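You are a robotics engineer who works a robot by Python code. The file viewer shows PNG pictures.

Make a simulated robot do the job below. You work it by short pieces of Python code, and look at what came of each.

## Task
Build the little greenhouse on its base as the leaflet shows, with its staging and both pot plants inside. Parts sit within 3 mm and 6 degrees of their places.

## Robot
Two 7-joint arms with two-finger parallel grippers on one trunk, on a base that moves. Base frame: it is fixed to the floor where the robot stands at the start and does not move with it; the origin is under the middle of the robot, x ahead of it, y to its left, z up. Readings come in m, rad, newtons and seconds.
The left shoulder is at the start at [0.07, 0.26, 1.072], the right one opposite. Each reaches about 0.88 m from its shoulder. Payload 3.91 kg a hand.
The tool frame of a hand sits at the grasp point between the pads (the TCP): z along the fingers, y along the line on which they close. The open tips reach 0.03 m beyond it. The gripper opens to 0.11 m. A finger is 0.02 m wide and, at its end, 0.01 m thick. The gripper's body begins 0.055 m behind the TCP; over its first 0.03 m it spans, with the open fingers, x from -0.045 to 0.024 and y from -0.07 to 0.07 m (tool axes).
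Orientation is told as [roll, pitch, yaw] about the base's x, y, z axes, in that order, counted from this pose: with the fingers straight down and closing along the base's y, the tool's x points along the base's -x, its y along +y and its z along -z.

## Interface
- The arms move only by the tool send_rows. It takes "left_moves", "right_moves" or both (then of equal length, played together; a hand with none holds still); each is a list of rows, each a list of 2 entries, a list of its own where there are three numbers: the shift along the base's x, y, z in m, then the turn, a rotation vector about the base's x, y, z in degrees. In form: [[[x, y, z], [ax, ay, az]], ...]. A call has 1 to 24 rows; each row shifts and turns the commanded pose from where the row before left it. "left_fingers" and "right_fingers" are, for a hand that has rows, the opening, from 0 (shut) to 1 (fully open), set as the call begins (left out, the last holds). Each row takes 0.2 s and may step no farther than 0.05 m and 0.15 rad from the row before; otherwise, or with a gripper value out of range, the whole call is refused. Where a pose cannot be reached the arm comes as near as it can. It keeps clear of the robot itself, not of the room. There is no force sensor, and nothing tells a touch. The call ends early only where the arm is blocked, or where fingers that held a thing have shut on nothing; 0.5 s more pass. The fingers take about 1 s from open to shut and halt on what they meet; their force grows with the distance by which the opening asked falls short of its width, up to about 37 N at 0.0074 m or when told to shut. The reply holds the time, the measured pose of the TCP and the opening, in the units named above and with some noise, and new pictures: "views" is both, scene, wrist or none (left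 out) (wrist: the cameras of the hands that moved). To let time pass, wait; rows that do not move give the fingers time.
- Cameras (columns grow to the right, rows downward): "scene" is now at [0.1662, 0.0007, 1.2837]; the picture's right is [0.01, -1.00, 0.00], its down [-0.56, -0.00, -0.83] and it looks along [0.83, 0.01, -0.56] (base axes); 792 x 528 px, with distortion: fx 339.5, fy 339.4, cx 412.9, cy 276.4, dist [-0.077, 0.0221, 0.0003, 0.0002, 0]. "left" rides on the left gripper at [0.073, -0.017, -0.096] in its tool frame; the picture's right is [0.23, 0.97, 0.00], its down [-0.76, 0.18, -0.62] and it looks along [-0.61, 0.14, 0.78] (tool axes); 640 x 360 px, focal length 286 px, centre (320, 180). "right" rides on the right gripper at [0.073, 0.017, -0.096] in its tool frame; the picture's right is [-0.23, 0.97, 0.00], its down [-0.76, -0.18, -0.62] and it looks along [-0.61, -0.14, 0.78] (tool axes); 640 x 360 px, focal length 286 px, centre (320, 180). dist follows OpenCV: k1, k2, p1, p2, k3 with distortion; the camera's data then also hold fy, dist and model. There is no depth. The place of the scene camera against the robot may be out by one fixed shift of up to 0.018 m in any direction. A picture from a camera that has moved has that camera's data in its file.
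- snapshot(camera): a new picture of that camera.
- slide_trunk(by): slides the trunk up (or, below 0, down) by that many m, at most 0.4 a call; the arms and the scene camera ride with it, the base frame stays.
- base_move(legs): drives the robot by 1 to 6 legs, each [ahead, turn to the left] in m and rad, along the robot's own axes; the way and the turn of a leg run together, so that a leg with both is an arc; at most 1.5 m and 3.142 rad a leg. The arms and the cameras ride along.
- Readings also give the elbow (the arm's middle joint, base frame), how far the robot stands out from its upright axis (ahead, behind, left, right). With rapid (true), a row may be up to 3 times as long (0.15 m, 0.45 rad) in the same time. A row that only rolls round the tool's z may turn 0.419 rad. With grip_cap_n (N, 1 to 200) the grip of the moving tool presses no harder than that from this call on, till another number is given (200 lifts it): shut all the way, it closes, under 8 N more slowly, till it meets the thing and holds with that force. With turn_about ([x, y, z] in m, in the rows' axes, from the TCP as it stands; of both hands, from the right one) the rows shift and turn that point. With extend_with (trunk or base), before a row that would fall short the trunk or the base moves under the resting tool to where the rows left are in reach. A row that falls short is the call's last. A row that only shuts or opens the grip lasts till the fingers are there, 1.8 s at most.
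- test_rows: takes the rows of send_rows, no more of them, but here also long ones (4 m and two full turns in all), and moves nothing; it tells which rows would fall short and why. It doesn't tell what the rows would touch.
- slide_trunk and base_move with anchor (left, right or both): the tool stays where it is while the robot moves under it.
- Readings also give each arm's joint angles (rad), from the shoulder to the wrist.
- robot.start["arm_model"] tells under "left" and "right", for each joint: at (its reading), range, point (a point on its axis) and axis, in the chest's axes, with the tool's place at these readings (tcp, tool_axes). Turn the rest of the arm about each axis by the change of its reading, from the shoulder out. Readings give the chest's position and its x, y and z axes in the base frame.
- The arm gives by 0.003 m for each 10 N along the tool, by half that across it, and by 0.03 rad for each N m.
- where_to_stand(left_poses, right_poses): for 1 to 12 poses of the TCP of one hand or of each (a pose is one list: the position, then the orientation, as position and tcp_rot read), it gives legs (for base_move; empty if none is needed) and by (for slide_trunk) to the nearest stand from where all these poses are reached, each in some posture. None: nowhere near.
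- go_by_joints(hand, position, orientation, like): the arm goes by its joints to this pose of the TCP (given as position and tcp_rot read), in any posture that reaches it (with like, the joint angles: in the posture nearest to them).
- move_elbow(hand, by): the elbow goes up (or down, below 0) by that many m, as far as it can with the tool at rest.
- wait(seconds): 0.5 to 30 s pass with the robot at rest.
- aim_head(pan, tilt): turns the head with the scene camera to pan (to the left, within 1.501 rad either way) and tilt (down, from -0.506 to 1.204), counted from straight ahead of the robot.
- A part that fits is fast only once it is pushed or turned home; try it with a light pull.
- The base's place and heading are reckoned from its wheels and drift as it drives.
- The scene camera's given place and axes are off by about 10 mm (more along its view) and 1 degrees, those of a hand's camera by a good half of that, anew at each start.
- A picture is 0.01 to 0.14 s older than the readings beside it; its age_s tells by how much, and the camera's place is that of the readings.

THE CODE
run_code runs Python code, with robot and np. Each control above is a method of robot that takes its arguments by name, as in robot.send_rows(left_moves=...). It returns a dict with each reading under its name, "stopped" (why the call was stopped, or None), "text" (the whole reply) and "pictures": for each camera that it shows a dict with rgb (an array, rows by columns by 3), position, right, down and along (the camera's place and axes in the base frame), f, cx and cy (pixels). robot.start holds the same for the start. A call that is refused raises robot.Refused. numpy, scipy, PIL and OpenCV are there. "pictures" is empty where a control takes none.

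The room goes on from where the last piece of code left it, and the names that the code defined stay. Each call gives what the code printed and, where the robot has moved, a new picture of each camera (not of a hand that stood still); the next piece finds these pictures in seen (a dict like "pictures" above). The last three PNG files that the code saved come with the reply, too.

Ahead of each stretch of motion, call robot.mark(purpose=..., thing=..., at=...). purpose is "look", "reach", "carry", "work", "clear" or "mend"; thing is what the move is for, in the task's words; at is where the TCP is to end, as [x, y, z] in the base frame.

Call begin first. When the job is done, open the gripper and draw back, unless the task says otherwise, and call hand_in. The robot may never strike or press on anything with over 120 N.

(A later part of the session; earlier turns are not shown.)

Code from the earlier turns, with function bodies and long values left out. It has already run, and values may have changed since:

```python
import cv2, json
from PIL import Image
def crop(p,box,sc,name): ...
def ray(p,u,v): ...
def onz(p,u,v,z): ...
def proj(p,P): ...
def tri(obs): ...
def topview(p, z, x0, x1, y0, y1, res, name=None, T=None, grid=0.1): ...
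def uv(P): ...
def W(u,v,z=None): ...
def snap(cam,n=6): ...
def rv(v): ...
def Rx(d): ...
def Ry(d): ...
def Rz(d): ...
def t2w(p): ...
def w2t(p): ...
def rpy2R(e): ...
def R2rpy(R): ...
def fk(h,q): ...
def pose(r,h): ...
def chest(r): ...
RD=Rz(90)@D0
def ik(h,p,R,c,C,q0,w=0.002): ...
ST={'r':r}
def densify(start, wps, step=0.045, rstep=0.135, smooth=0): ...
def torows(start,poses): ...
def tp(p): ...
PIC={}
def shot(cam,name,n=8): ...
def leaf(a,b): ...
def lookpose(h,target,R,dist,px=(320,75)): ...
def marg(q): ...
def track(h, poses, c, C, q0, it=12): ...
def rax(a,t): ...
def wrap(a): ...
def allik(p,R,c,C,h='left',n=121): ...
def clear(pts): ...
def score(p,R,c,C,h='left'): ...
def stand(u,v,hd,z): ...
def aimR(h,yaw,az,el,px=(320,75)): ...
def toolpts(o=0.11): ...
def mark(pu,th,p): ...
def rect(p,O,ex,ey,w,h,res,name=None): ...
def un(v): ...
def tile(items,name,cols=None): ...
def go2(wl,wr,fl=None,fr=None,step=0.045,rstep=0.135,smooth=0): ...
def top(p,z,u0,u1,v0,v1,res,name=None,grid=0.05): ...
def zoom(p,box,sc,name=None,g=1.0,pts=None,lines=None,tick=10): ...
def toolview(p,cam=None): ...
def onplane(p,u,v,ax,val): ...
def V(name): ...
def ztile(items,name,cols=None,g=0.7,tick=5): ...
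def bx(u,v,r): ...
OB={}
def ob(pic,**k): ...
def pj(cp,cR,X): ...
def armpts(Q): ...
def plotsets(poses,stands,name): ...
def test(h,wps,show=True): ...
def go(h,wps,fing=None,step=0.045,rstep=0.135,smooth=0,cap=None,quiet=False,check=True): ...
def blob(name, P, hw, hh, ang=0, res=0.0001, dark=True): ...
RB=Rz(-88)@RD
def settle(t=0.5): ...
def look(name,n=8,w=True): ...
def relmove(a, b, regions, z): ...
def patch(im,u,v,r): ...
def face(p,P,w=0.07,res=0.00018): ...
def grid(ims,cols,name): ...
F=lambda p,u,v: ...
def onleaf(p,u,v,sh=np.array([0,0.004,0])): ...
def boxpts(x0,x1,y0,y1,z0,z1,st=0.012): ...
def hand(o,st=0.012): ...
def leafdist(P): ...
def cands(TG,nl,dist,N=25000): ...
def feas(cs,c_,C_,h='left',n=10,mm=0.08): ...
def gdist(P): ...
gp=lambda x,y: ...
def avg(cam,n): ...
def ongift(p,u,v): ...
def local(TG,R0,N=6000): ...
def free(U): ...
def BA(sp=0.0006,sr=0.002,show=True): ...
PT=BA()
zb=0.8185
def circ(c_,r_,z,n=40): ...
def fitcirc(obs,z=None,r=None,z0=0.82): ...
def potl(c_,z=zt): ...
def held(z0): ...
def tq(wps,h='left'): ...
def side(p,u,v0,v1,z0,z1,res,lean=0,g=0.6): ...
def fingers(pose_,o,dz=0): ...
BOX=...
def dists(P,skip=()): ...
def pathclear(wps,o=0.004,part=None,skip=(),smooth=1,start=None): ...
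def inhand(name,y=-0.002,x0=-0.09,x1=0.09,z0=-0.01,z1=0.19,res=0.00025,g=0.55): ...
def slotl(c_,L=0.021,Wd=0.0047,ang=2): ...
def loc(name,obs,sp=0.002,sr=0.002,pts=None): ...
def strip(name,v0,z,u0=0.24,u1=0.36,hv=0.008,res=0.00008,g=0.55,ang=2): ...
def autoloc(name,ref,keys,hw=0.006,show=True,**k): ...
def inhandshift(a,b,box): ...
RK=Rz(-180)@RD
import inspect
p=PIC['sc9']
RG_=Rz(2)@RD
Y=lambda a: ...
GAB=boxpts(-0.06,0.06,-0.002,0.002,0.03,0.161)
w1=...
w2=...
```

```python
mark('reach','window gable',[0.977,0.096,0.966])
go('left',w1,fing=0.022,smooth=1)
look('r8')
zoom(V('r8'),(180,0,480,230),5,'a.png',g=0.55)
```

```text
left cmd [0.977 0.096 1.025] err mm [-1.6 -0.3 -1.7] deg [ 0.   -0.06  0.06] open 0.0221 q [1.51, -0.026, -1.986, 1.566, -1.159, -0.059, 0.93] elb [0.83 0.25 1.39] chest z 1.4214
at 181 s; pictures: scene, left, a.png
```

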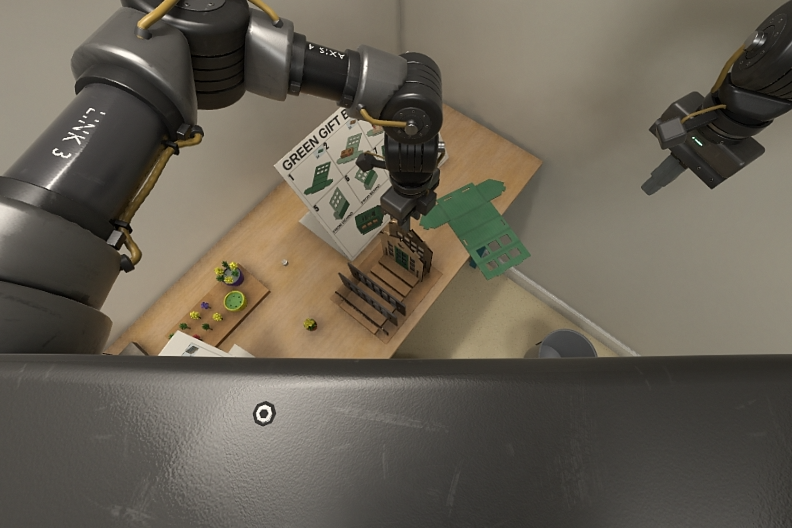

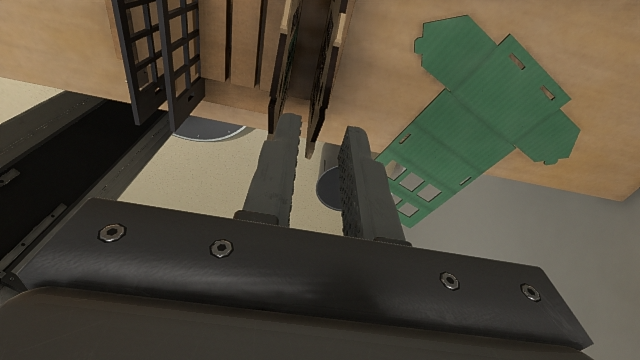

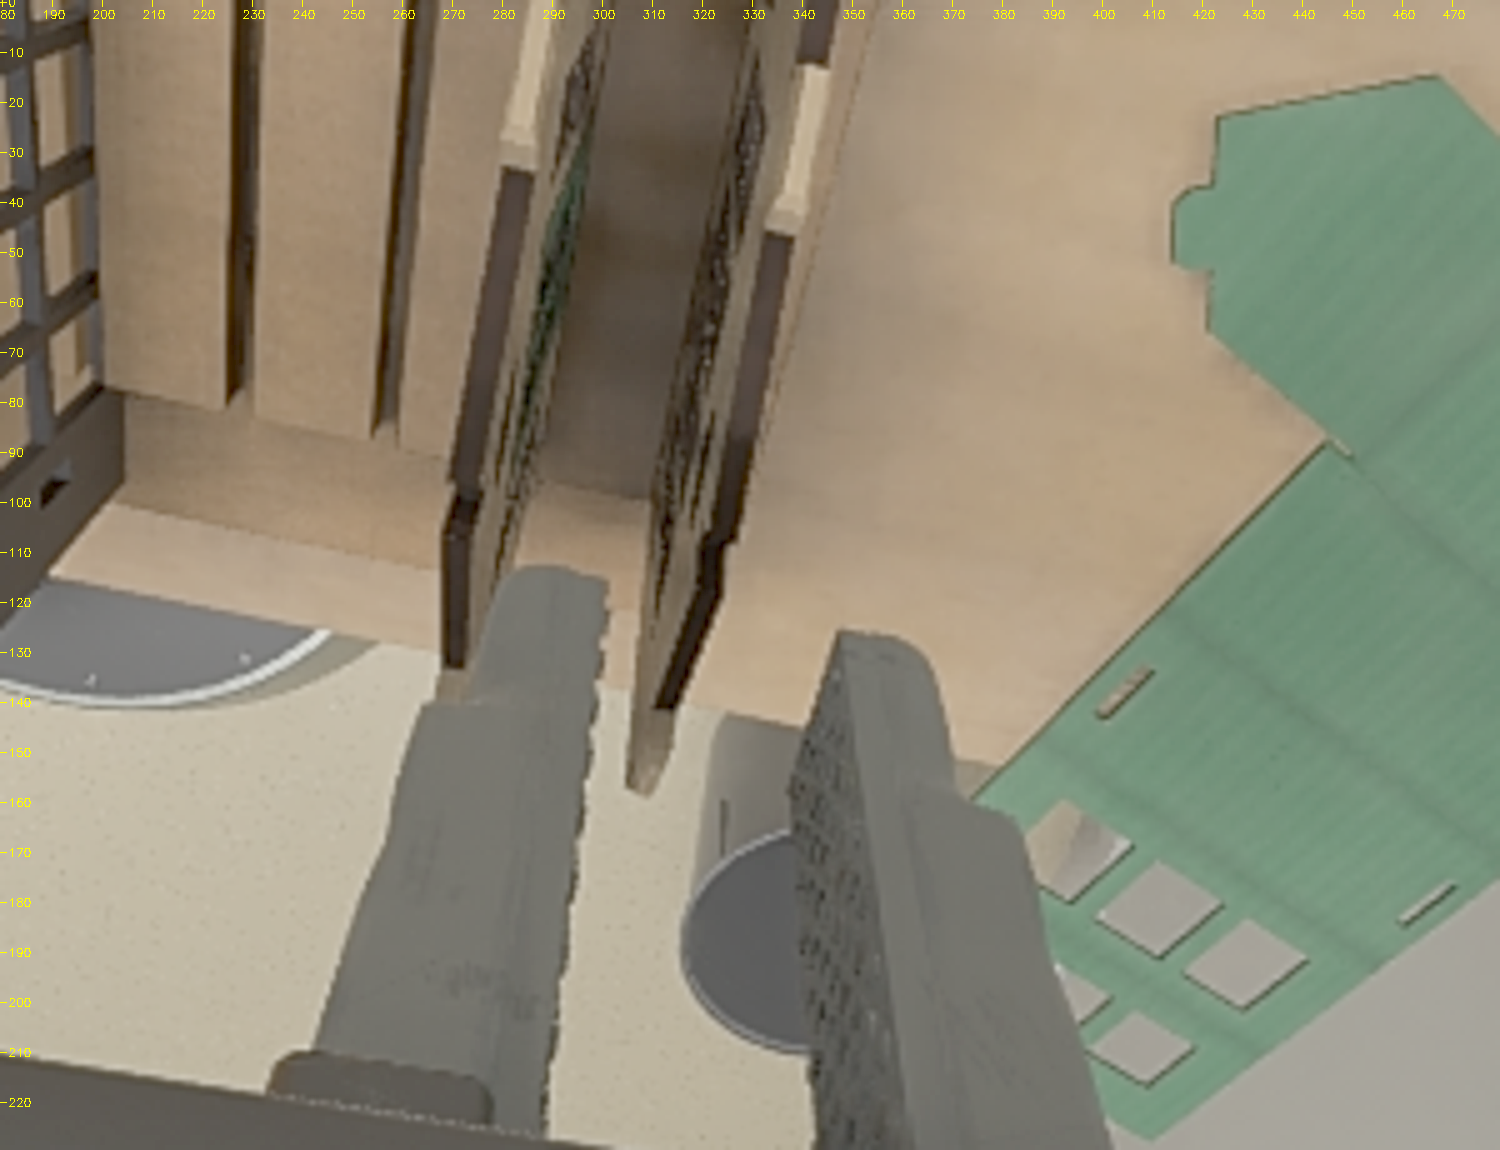

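```python
print({k:OB[k] for k in OB if k[0]=='g'})
print('fit' in PIC['r4'], PIC['r4']['fit'][0]-PIC['r4']['cmd'][0], PIC['r3']['fit'][0]-PIC['r3']['cmd'][0])
Image.fromarray(np.vstack([side(V('r4'),0.9755,0.03,0.165,0.91,0.98,0.0001),side(V('r3'),0.9755,0.03,0.165,0.91,0.98,0.0001)])).save('a.png')
zoom(V('r8'),(250,0,380,170),8,'b.png',g=0.55,pts=np.array([PT[k] for k in ['g1t2','g2t2','g2a','g2a2','g1a','g2e']]))
```

```text
{'g1e': {'r2': (395, 108.5), 's1': (210.8, 64), 'r3': (481, 20), 'r6': (417.5, 20)}, 'g2e': {'r2': (430.5, 117.5), 's1': (211.3, 87.2), 'r3': (539, 36), 'r6': (476.3, 37)}, 'g1t2': {'r3': (466, 92), 'r2': (386.5, 151), 's1': (182.5, 63.3), 'r6': (403.7, 91)}, 'g2t2': {'r3': (524.3, 106), 'r2': (422.3, 158), 's1': (184.5, 88), 'r6': (462, 104.3)}, 'g2a': {'r3': (507.7, 180), 'r2': (414, 201), 's1': (152.5, 89.2), 'r6': (447.5, 176.3)}, 'g2a2': {'r3': (499, 190), 'r2': (410.3, 207), 's1': (146.5, 88.5)}, 'g1a': {'r3': (450, 168.5), 's1': (148.5, 63), 'r6': (388.8, 165.3)}, 'g1f': {'s1': (108.7, 41.5)}, 'g2f': {'s1': (114.6, 67)}}
Traceback (most recent call last):
  File "code110", line 2, in <module>
    print('fit' in PIC['r4'], PIC['r4']['fit'][0]-PIC['r4']['cmd'][0], PIC['r3']['fit'][0]-PIC['r3']['cmd'][0])
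                              ~~~~~~~~~^^^^^^^
KeyError: 'fit'
at 181 s; pictures: none, as the robot has not moved
```

```python
for k in ['r2','r3','r6']: print(k,PIC[k]['cmd'][0],(PIC[k]['fit'][0]-PIC[k]['cmd'][0])*1000 if 'fit' in PIC[k] else None,(PIC[k]['tool'][0]-PIC[k]['cmd'][0])*1000)
Image.fromarray(np.vstack([side(V('r4'),0.9755,0.03,0.165,0.91,0.98,0.0001),side(V('r3'),0.9755,0.03,0.165,0.91,0.98,0.0001)])).save('a.png')
zoom(V('r8'),(250,0,380,170),8,'b.png',g=0.55,pts=np.array([PT[k] for k in ['g1t2','g2t2','g2a','g2a2','g1a','g2e']]))
```

```text
r2 [0.885 0.165 1.04 ] [-0.3401 -0.1203 -0.5135] [-1.4855  0.1574 -1.5   ]
r3 [0.886  0.0923 0.976 ] [-0.0143 -1.7853 -0.536 ] [-0.1074 -4.0906 -2.4   ]
r6 [0.9135 0.0945 0.977 ] [-0.8143  3.0093  2.0827] [-1.8417  2.7993  0.3   ]
at 181 s; pictures: a.png, b.png
```

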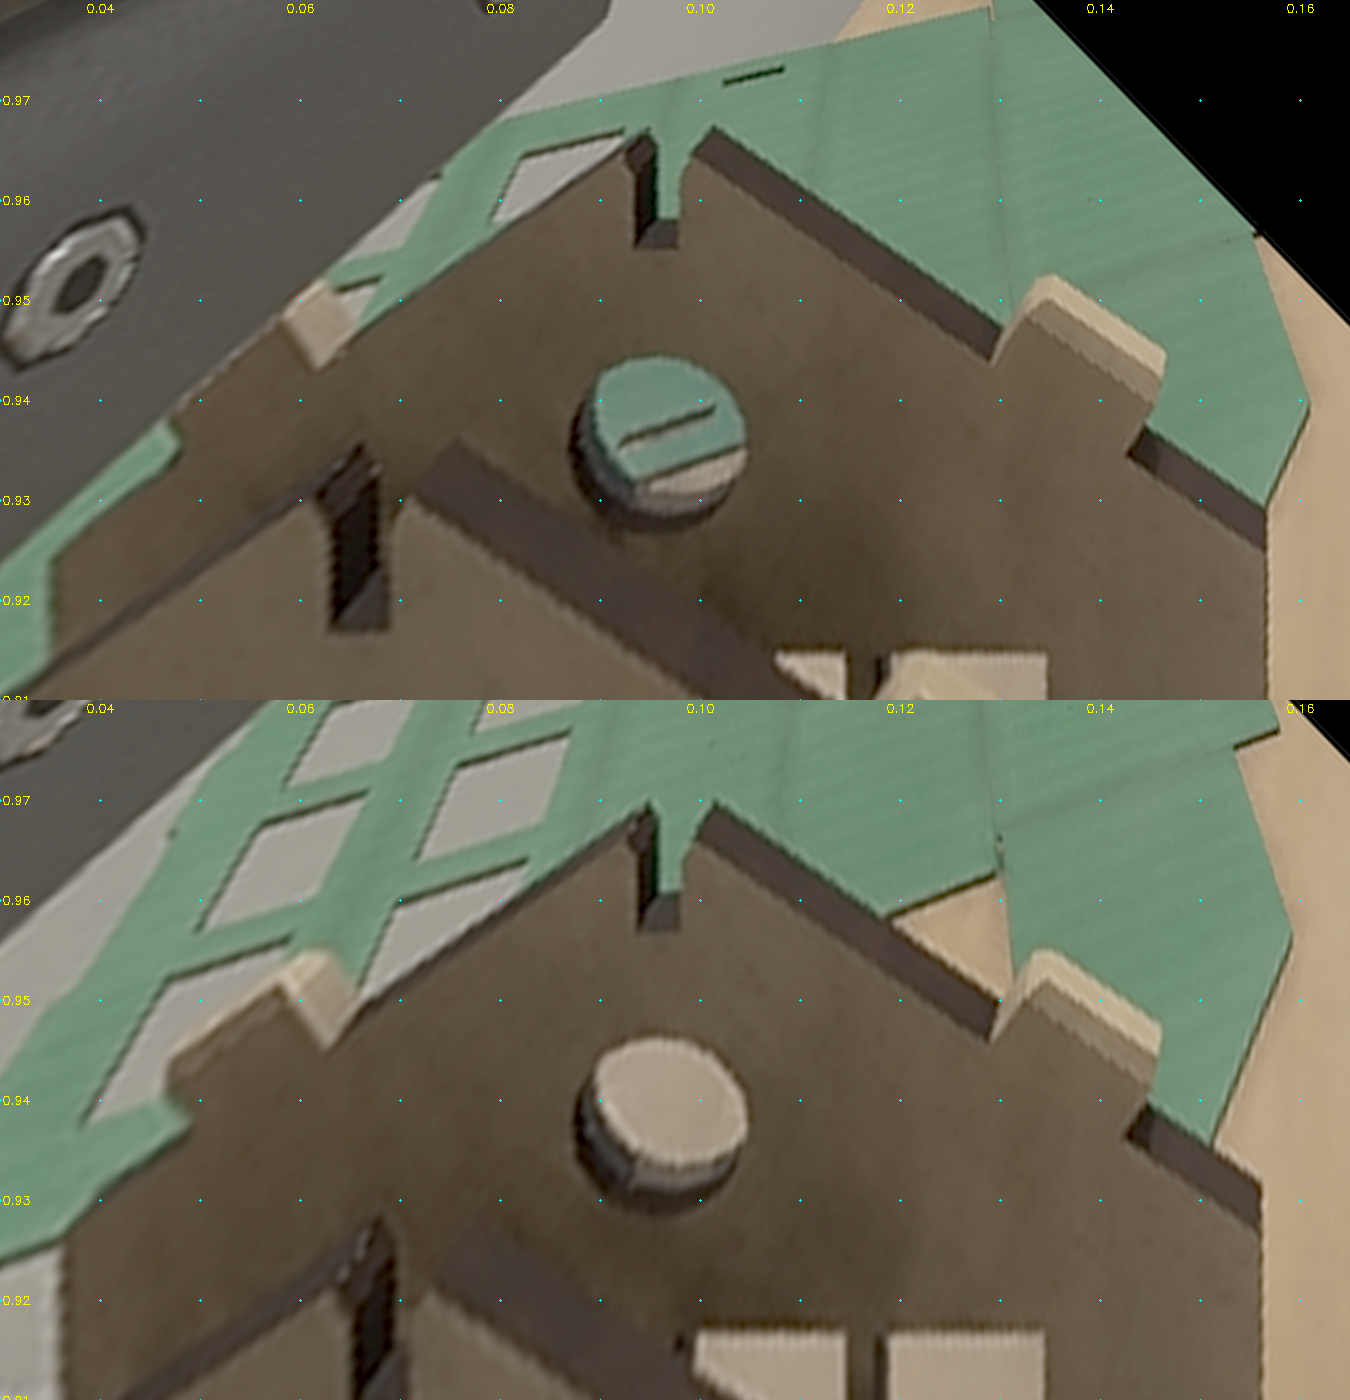

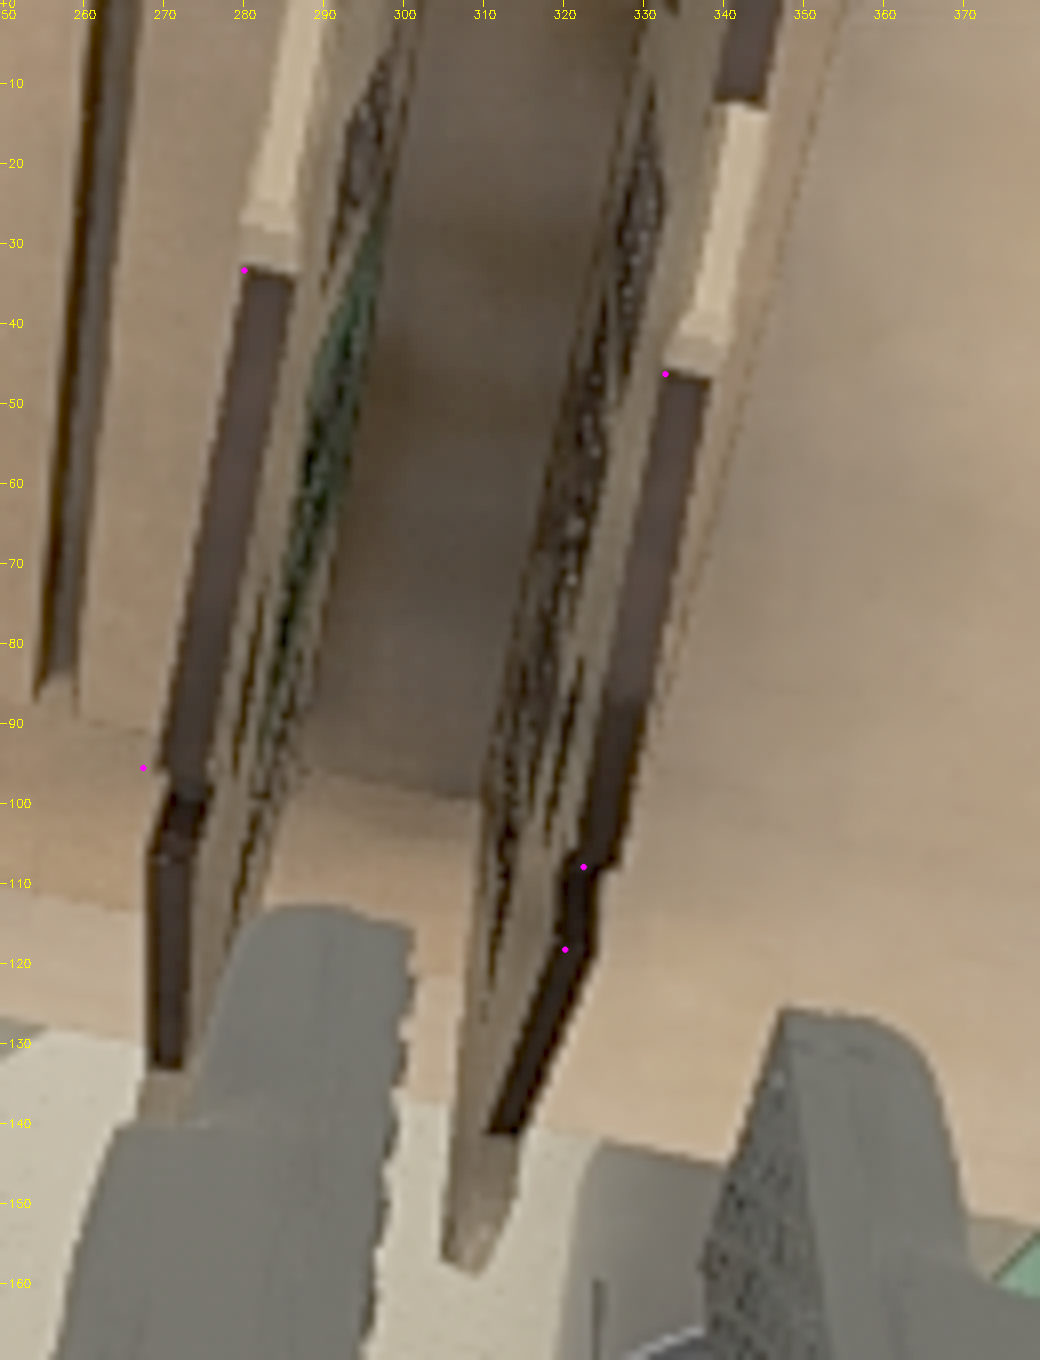

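```python
go('left',[(np.array([0.9788,0.0978,0.969]),RK)],step=0.02)
look('r9')
zoom(V('r9'),(200,0,420,220),5,'b.png',g=0.55,pts=np.array([PT[k] for k in ['g1t2','g2t2','g2a','g2a2','g1a','g2e','g1e']]))
```

```text
left cmd [0.9788 0.0978 0.969 ] err mm [-0.6 -2.6 -2.3] deg [ 0.11  0.17 -0.11] open 0.0221 q [1.401, -0.054, -2.044, 1.429, -1.093, -0.103, 0.836] elb [0.83 0.24 1.34] chest z 1.4218
at 182 s; pictures: scene, left, b.png
```

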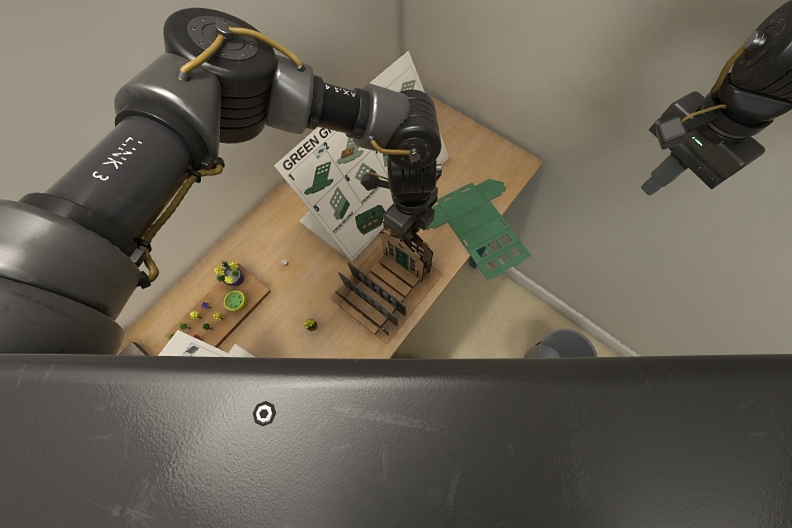

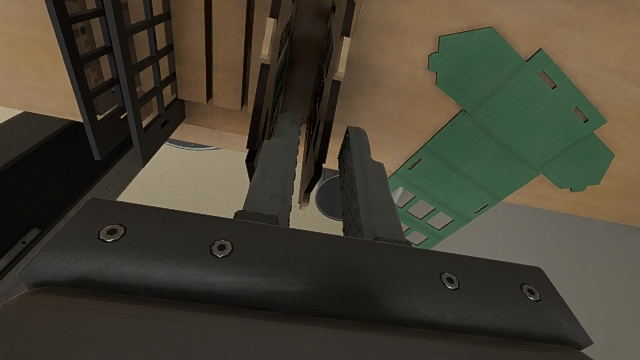

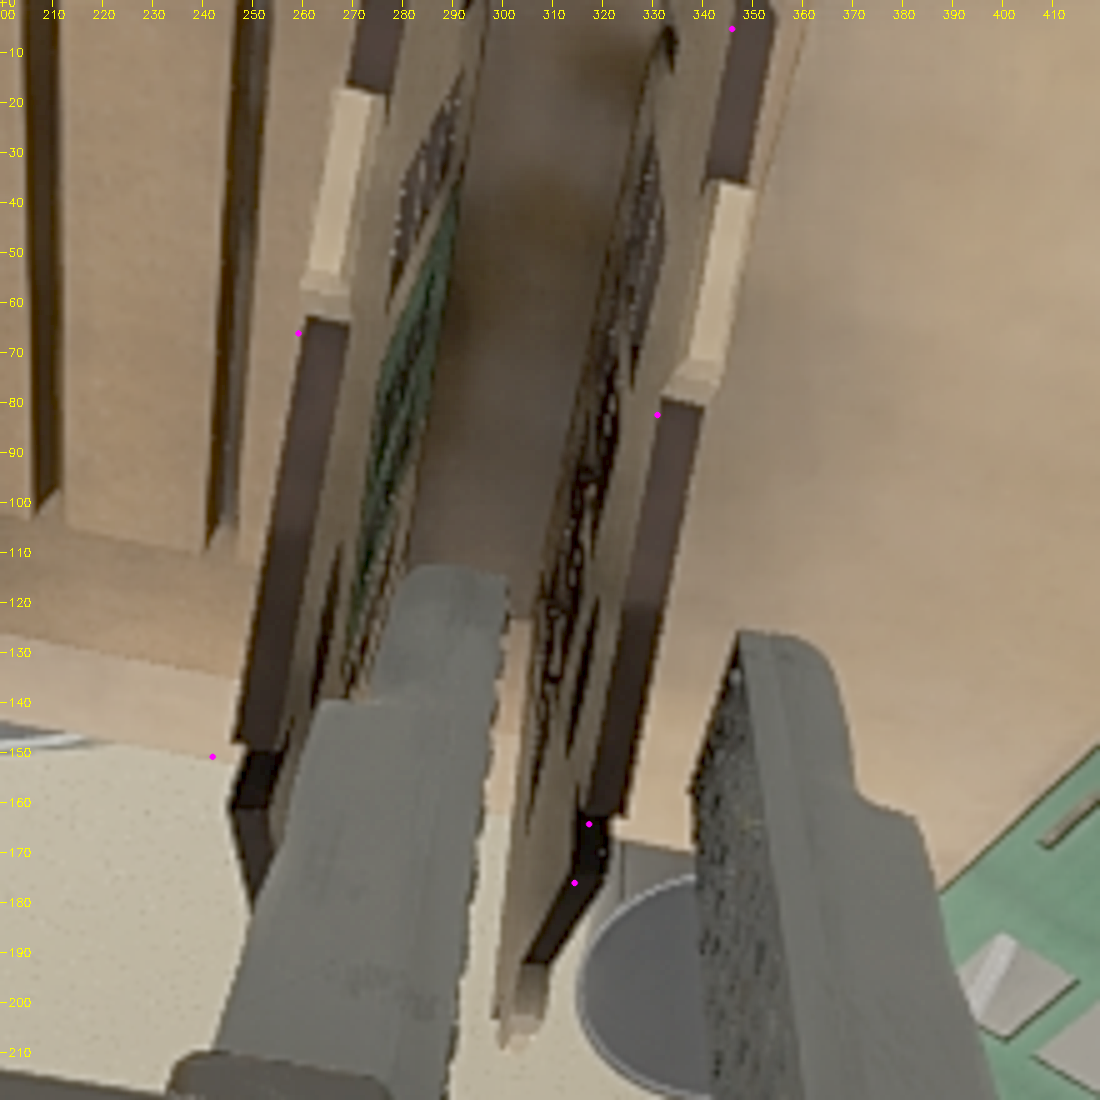

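```python
G_=np.array([0.9788,0.0988,0.969])
go('left',[(G_,RK)],fing=0,cap=25)
shot('left','r10',4)
o=ST['r']['left_opening']
if 0.002<o<0.005:
    mark('carry','window gable',[0.232,0.40,0.981])
    go('left',[(G_+[0,0,0.02],RK)],step=0.01)
    go('left',[(np.array([0.9788,0.0988,1.145]),RK)])
    look('r11')
    Image.fromarray(np.hstack([inhand('r10'),inhand('r11')])).save('a.png')
    zoom(V('r11'),(280,0,380,170),8,'b.png',g=0.55)
```

```text
left cmd [0.9788 0.0988 0.969 ] err mm [-0.6 -2.  -0.8] deg [0.11 0.29 0.  ] open 0.004 q [1.403, -0.052, -2.044, 1.429, -1.094, -0.101, 0.836] elb [0.83 0.24 1.35] chest z 1.4218
left cmd [0.9788 0.0988 0.989 ] err mm [-0.  -2.  -1.3] deg [ 0.11  0.17 -0.11] open 0.004 q [1.456, -0.047, -2.04, 1.484, -1.101, -0.073, 0.878] elb [0.84 0.24 1.36] chest z 1.4187
left cmd [0.9788 0.0988 1.145 ] err mm [ 1.4  1.4 -3. ] deg [ 0.11 -0.06  0.  ] open 0.004 q [1.765, 0.003, -1.911, 1.714, -1.211, 0.145, 1.04] elb [0.82 0.26 1.48] chest z 1.422
at 187 s; pictures: scene, left, a.png, b.png
```

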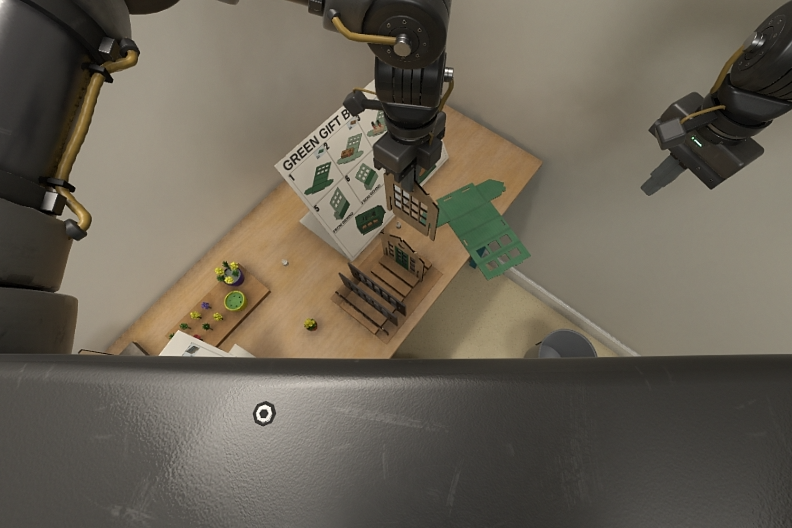

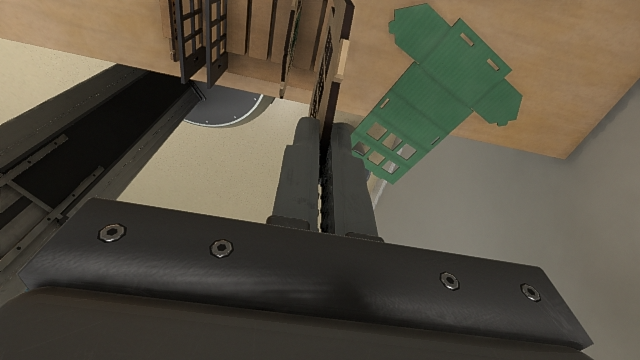

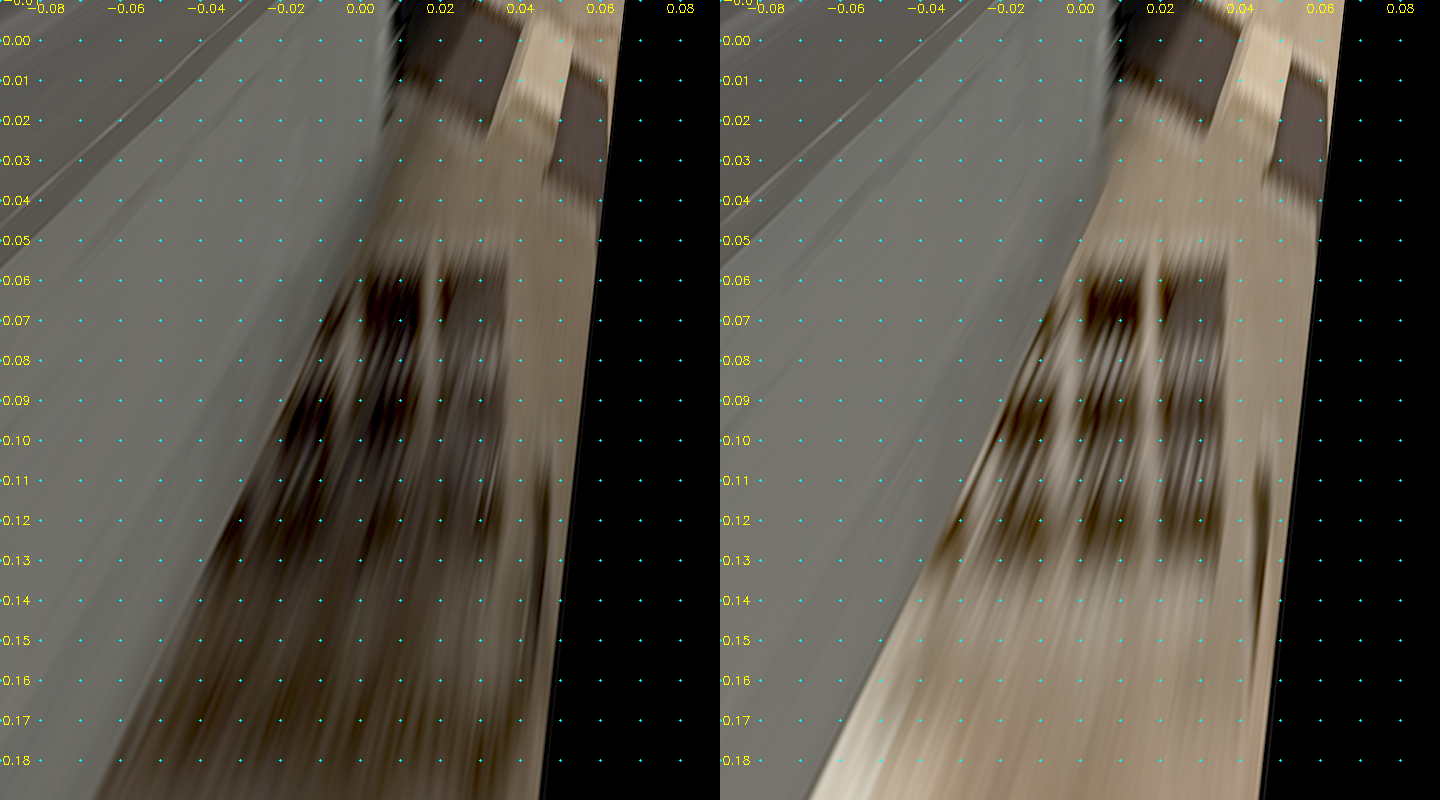

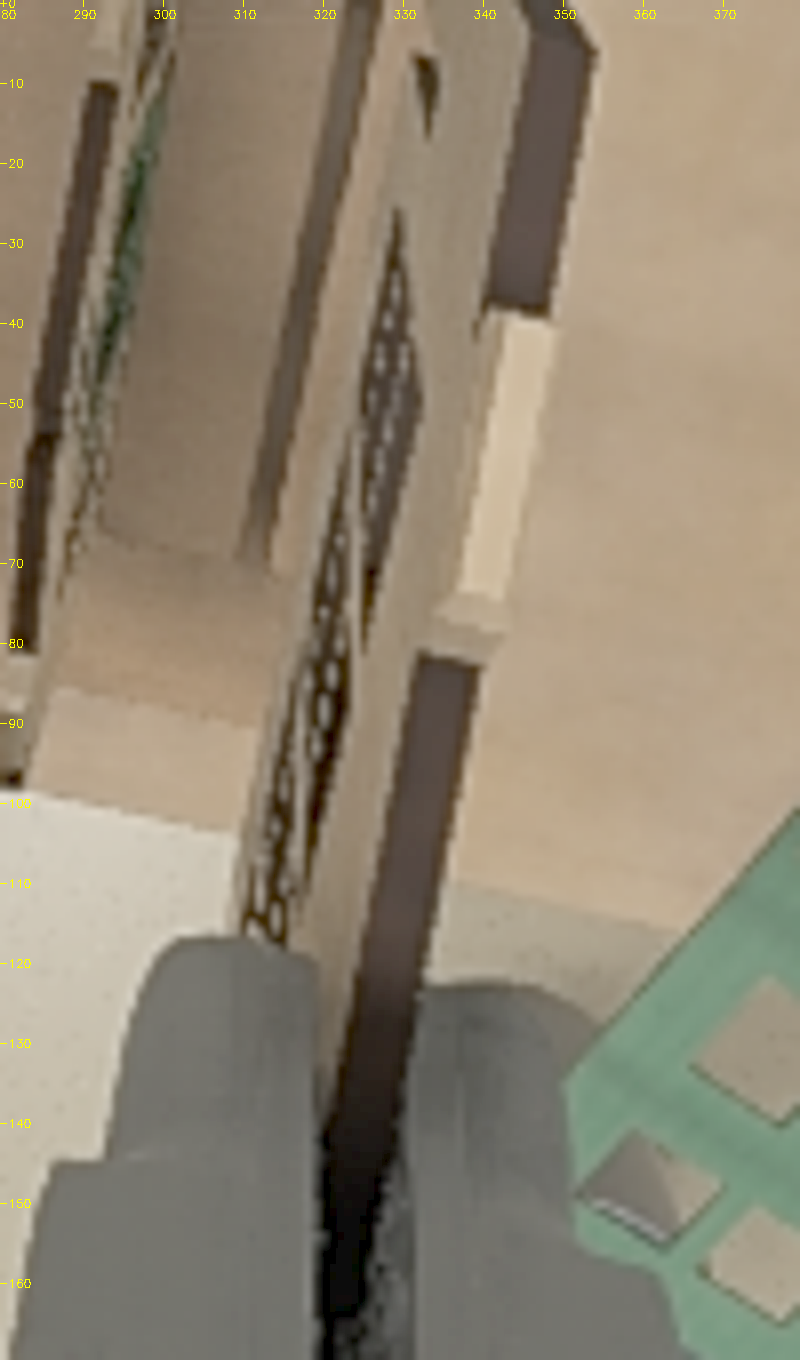

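```python
BOX.pop('gab2')
wc=[(np.array([0.90,0.12,1.145]),RK),(np.array([0.80,0.17,1.12]),Y(-160)),(np.array([0.73,0.31,1.105]),Y(-115)),(np.array([0.62,0.40,1.105]),Y(-75)),(np.array([0.42,0.41,1.125]),Y(-25)),(np.array([0.232,0.399,1.125]),RG_)]
pathclear(wc,0.004,GAB)
go('left',wc,smooth=1)
look('h1')
zoom(V('h1'),(200,0,460,200),5,'b.png',g=0.6)
```

```text
clear gab1 15.8 at [0.94  0.109 1.145]
  clear nwall 23.5 at [0.401 0.408 1.125]
  clear fwall 24.0 at [0.362 0.407 1.125]
  clear vase 34.0 at [0.66  0.367 1.105]
left cmd [0.232 0.399 1.125] err mm [-1.8  0.1 -3.2] deg [-0.11 -0.   -0.26] open 0.004 q [1.185, 2.196, -1.691, 1.81, -1.094, 0.117, 2.14] elb [0.17 0.2  1.49] chest z 1.4204
at 194 s; pictures: scene, left, b.png
```

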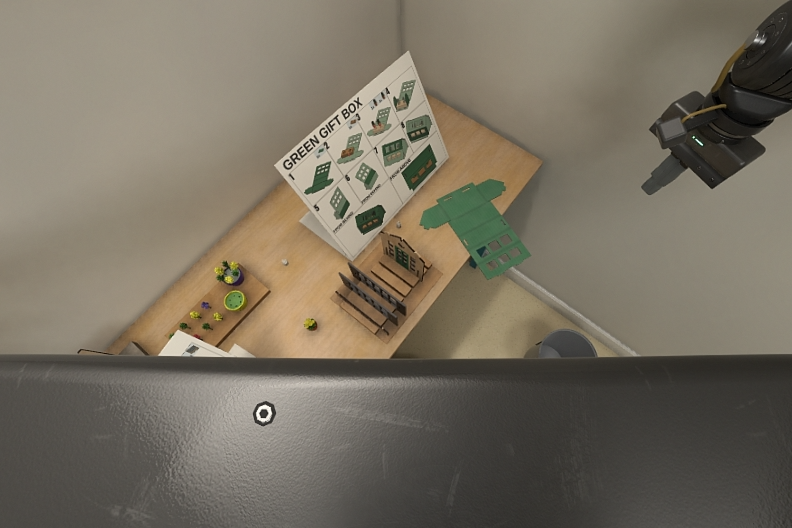

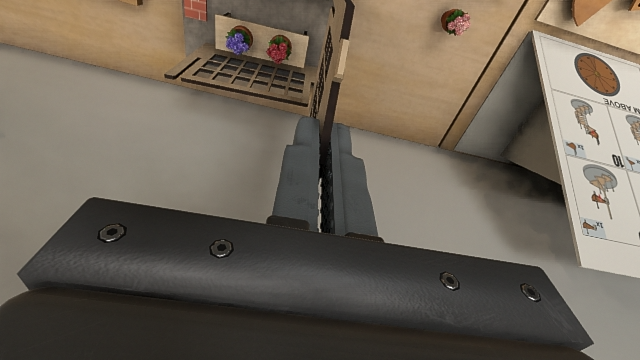

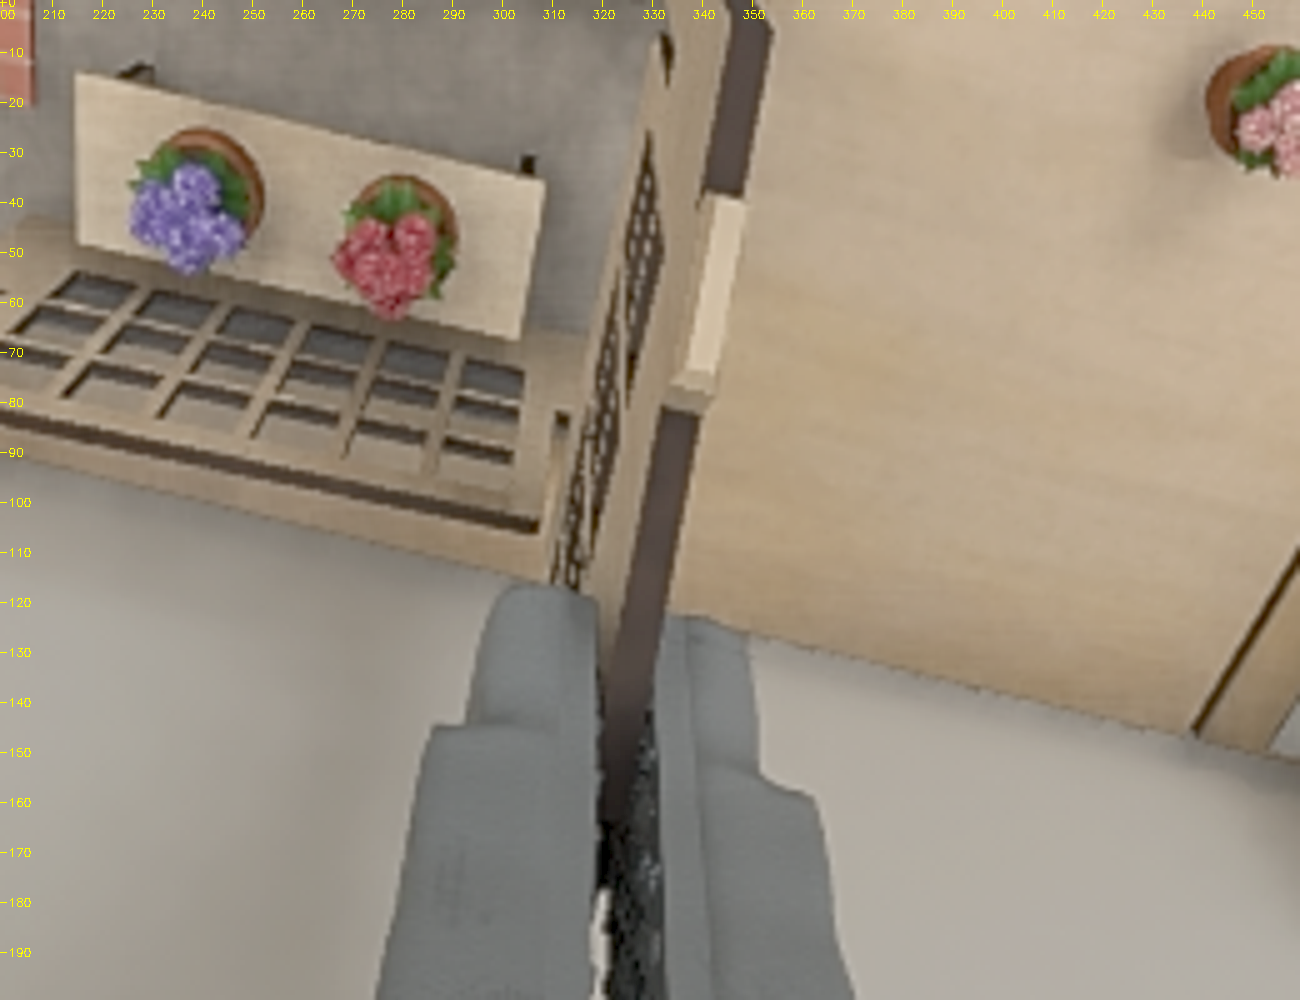

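```python
p=V('h1');ks=['Smm','Smp','Spm','Spp','K1','K2','Bpp']
print(dict(zip(ks,proj(p,np.array([PT[k] for k in ks])).round(1).tolist())))
zoom(p,(290,0,350,125),10,'a.png',g=0.7,tick=5)
zoom(p,(155,0,240,95),12,'b.png',g=0.7,tick=5)
```

```text
{'Smm': [309.5, 35.5], 'Smp': [304.1, 66.7], 'Spm': [216.8, 12.7], 'Spp': [216.8, 46.4], 'K1': [183.9, -24.2], 'K2': [207.2, -18.0], 'Bpp': [187.9, 58.3]}
at 194 s; pictures: a.png, b.png
```

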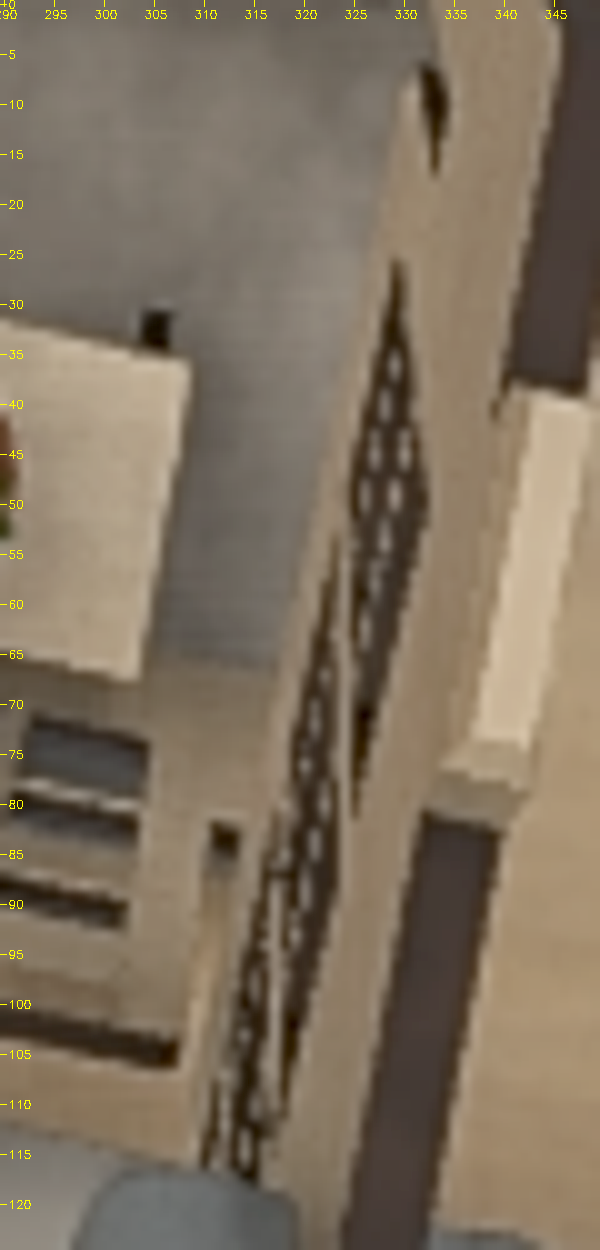

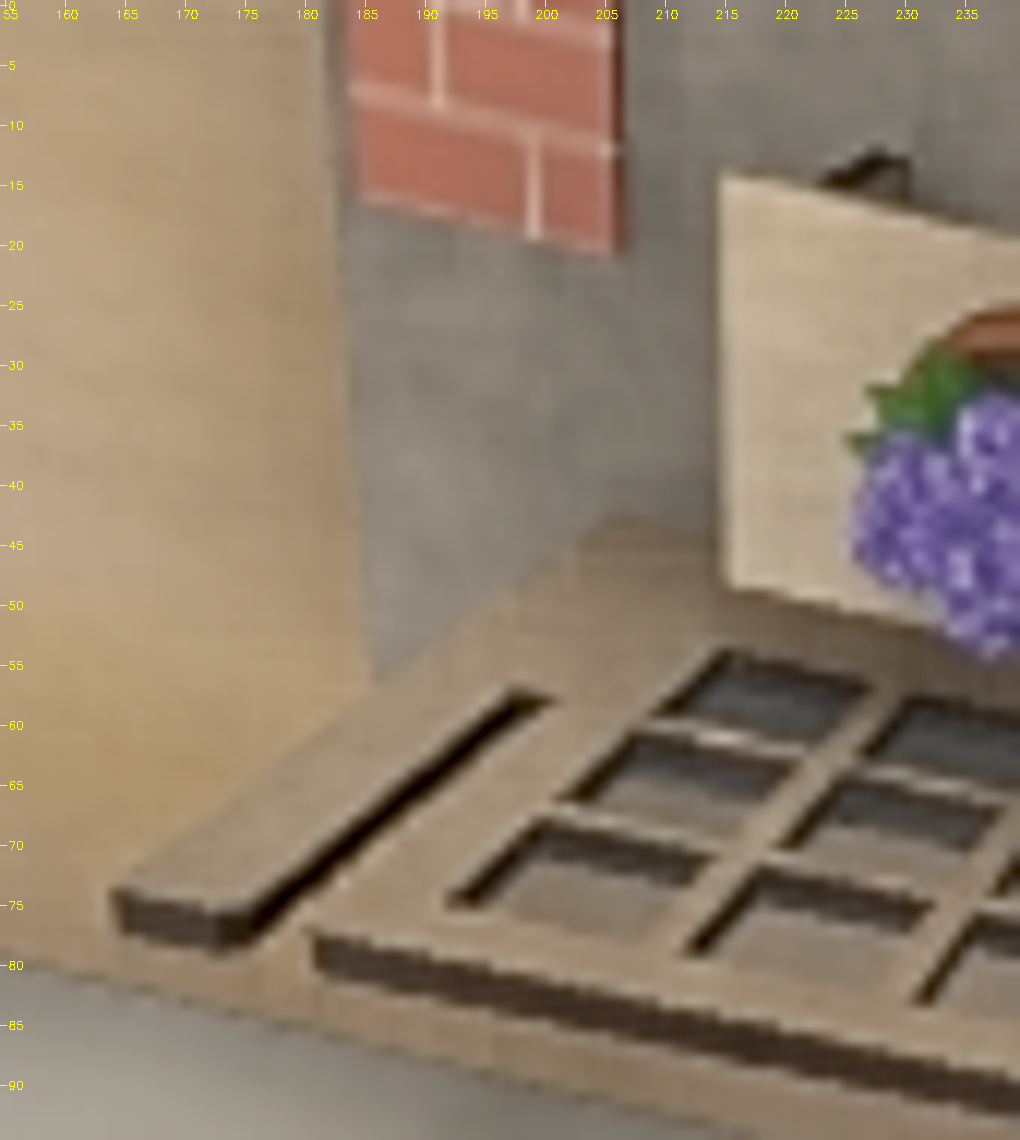

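```python
loc('h1',dict(Smm=(308.7,35.6),Smp=(303.2,67.4),Spm=(214.6,14.0),Spp=(215.0,48.3)),sp=0.003,sr=0.004)
p=V('h1');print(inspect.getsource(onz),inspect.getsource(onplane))
HC=np.array([0.29785,0.4024,0]);RH=Rz(2)
def hs(P): return ((np.array(P)-HC)@RH*1000).round(2)
for n,uv,z in [('slot bottom',(312,83.3),0.8775),('mouth in',(307.3,104.8),0.939),('m2 out',(173.8,77),0.939),('m2 in',(180.6,78.7),0.939),('end',(164,75.2),0.939),('foot',(310,65.3),zb)]:
    print(n,hs(onz(p,*uv,z)))
tv=toolview(PIC['h1']);t_,R_=PIC['h1']['fit']
for uv in [(329.6,8.5),(326,28),(321.3,50),(317.5,67),(308.5,116)]:
    x=onz(tv,*uv,0.162);print(x*1000,hs(t_+R_@x))
im=rect(tv,np.array([-0.06,-0.012,0.162]),np.array([1.,0,0]),np.array([0,.5,0]),0.12,0.04,0.00008);im=(255*(im/255.)**0.6).astype('u1').copy()
for k in range(-12,9,2): y=int((0.04-2*(k+12)/1000)/0.00008);cv2.putText(im,str(k),(14,y+4),0,0.4,(255,255,0));[cv2.circle(im,(int((x+60)/0.08),y),1,(0,255,255),-1) for x in range(-60,61,10)]
Image.fromarray(im).save('a.png')
```

```text
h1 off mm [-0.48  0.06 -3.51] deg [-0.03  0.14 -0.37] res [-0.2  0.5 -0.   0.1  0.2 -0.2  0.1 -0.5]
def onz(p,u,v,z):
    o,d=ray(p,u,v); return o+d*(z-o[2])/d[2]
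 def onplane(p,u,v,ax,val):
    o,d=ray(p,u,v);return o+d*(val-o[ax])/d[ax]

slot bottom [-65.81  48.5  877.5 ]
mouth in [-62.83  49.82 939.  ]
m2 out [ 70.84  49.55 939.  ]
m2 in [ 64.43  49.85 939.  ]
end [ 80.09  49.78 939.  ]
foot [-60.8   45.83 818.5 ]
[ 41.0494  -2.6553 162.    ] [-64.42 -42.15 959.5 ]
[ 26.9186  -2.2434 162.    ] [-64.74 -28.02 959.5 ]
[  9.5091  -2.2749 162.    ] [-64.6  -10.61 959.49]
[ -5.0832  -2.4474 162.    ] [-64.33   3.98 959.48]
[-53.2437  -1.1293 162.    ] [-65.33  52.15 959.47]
at 194 s; pictures: a.png
```

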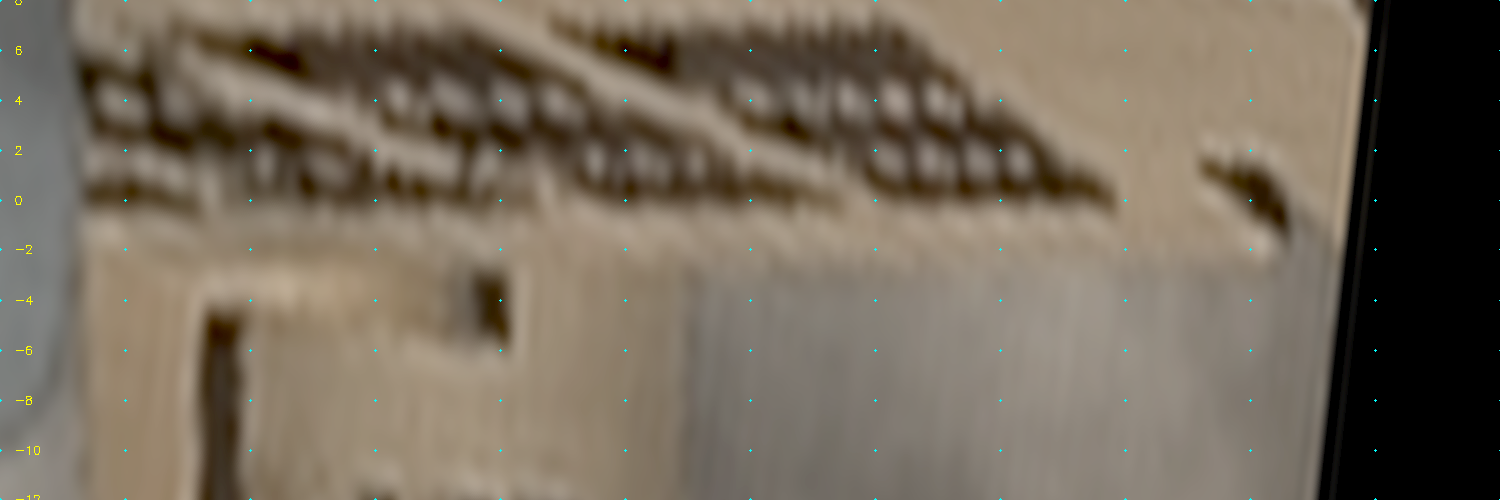

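```python
RG2=Rz(2.3)@RD
go('left',[(np.array([0.2325,0.399,1.109]),RG2)],step=0.008)
look('h2')
def gstrip(name,d=0.162,g=0.6):
    tv=toolview(PIC[name])
    im=rect(tv,np.array([-0.06,-0.012,d]),np.array([1.,0,0]),np.array([0,.5,0]),0.12,0.036,0.00008);im=(255*(im/255.)**g).astype('u1').copy()
    for k in range(-12,7,2): y=int((0.036-2*(k+12)/1000)/0.00008);cv2.putText(im,str(k),(14,y+4),0,0.4,(255,255,0));[cv2.circle(im,(int((x+60)/0.08),y),1,(0,255,255),-1) for x in range(-60,61,5)]
    for x in range(-55,60,5): cv2.putText(im,str(x),(int((x+60)/0.08)-10,14),0,0.4,(255,255,0))
    return im
Image.fromarray(np.vstack([gstrip('h1'),gstrip('h2')])).save('a.png')
zoom(V('h2'),(200,0,350,125),8,'b.png',g=0.7,tick=5)
```

```text
left cmd [0.2325 0.399  1.109 ] err mm [-0.6 -0.5 -1.7] deg [-0.    0.06  0.02] open 0.004 q [1.204, 2.178, -1.74, 1.801, -1.065, 0.098, 2.15] elb [0.17 0.2  1.49] chest z 1.4208
at 195 s; pictures: scene, left, a.png, b.png
```

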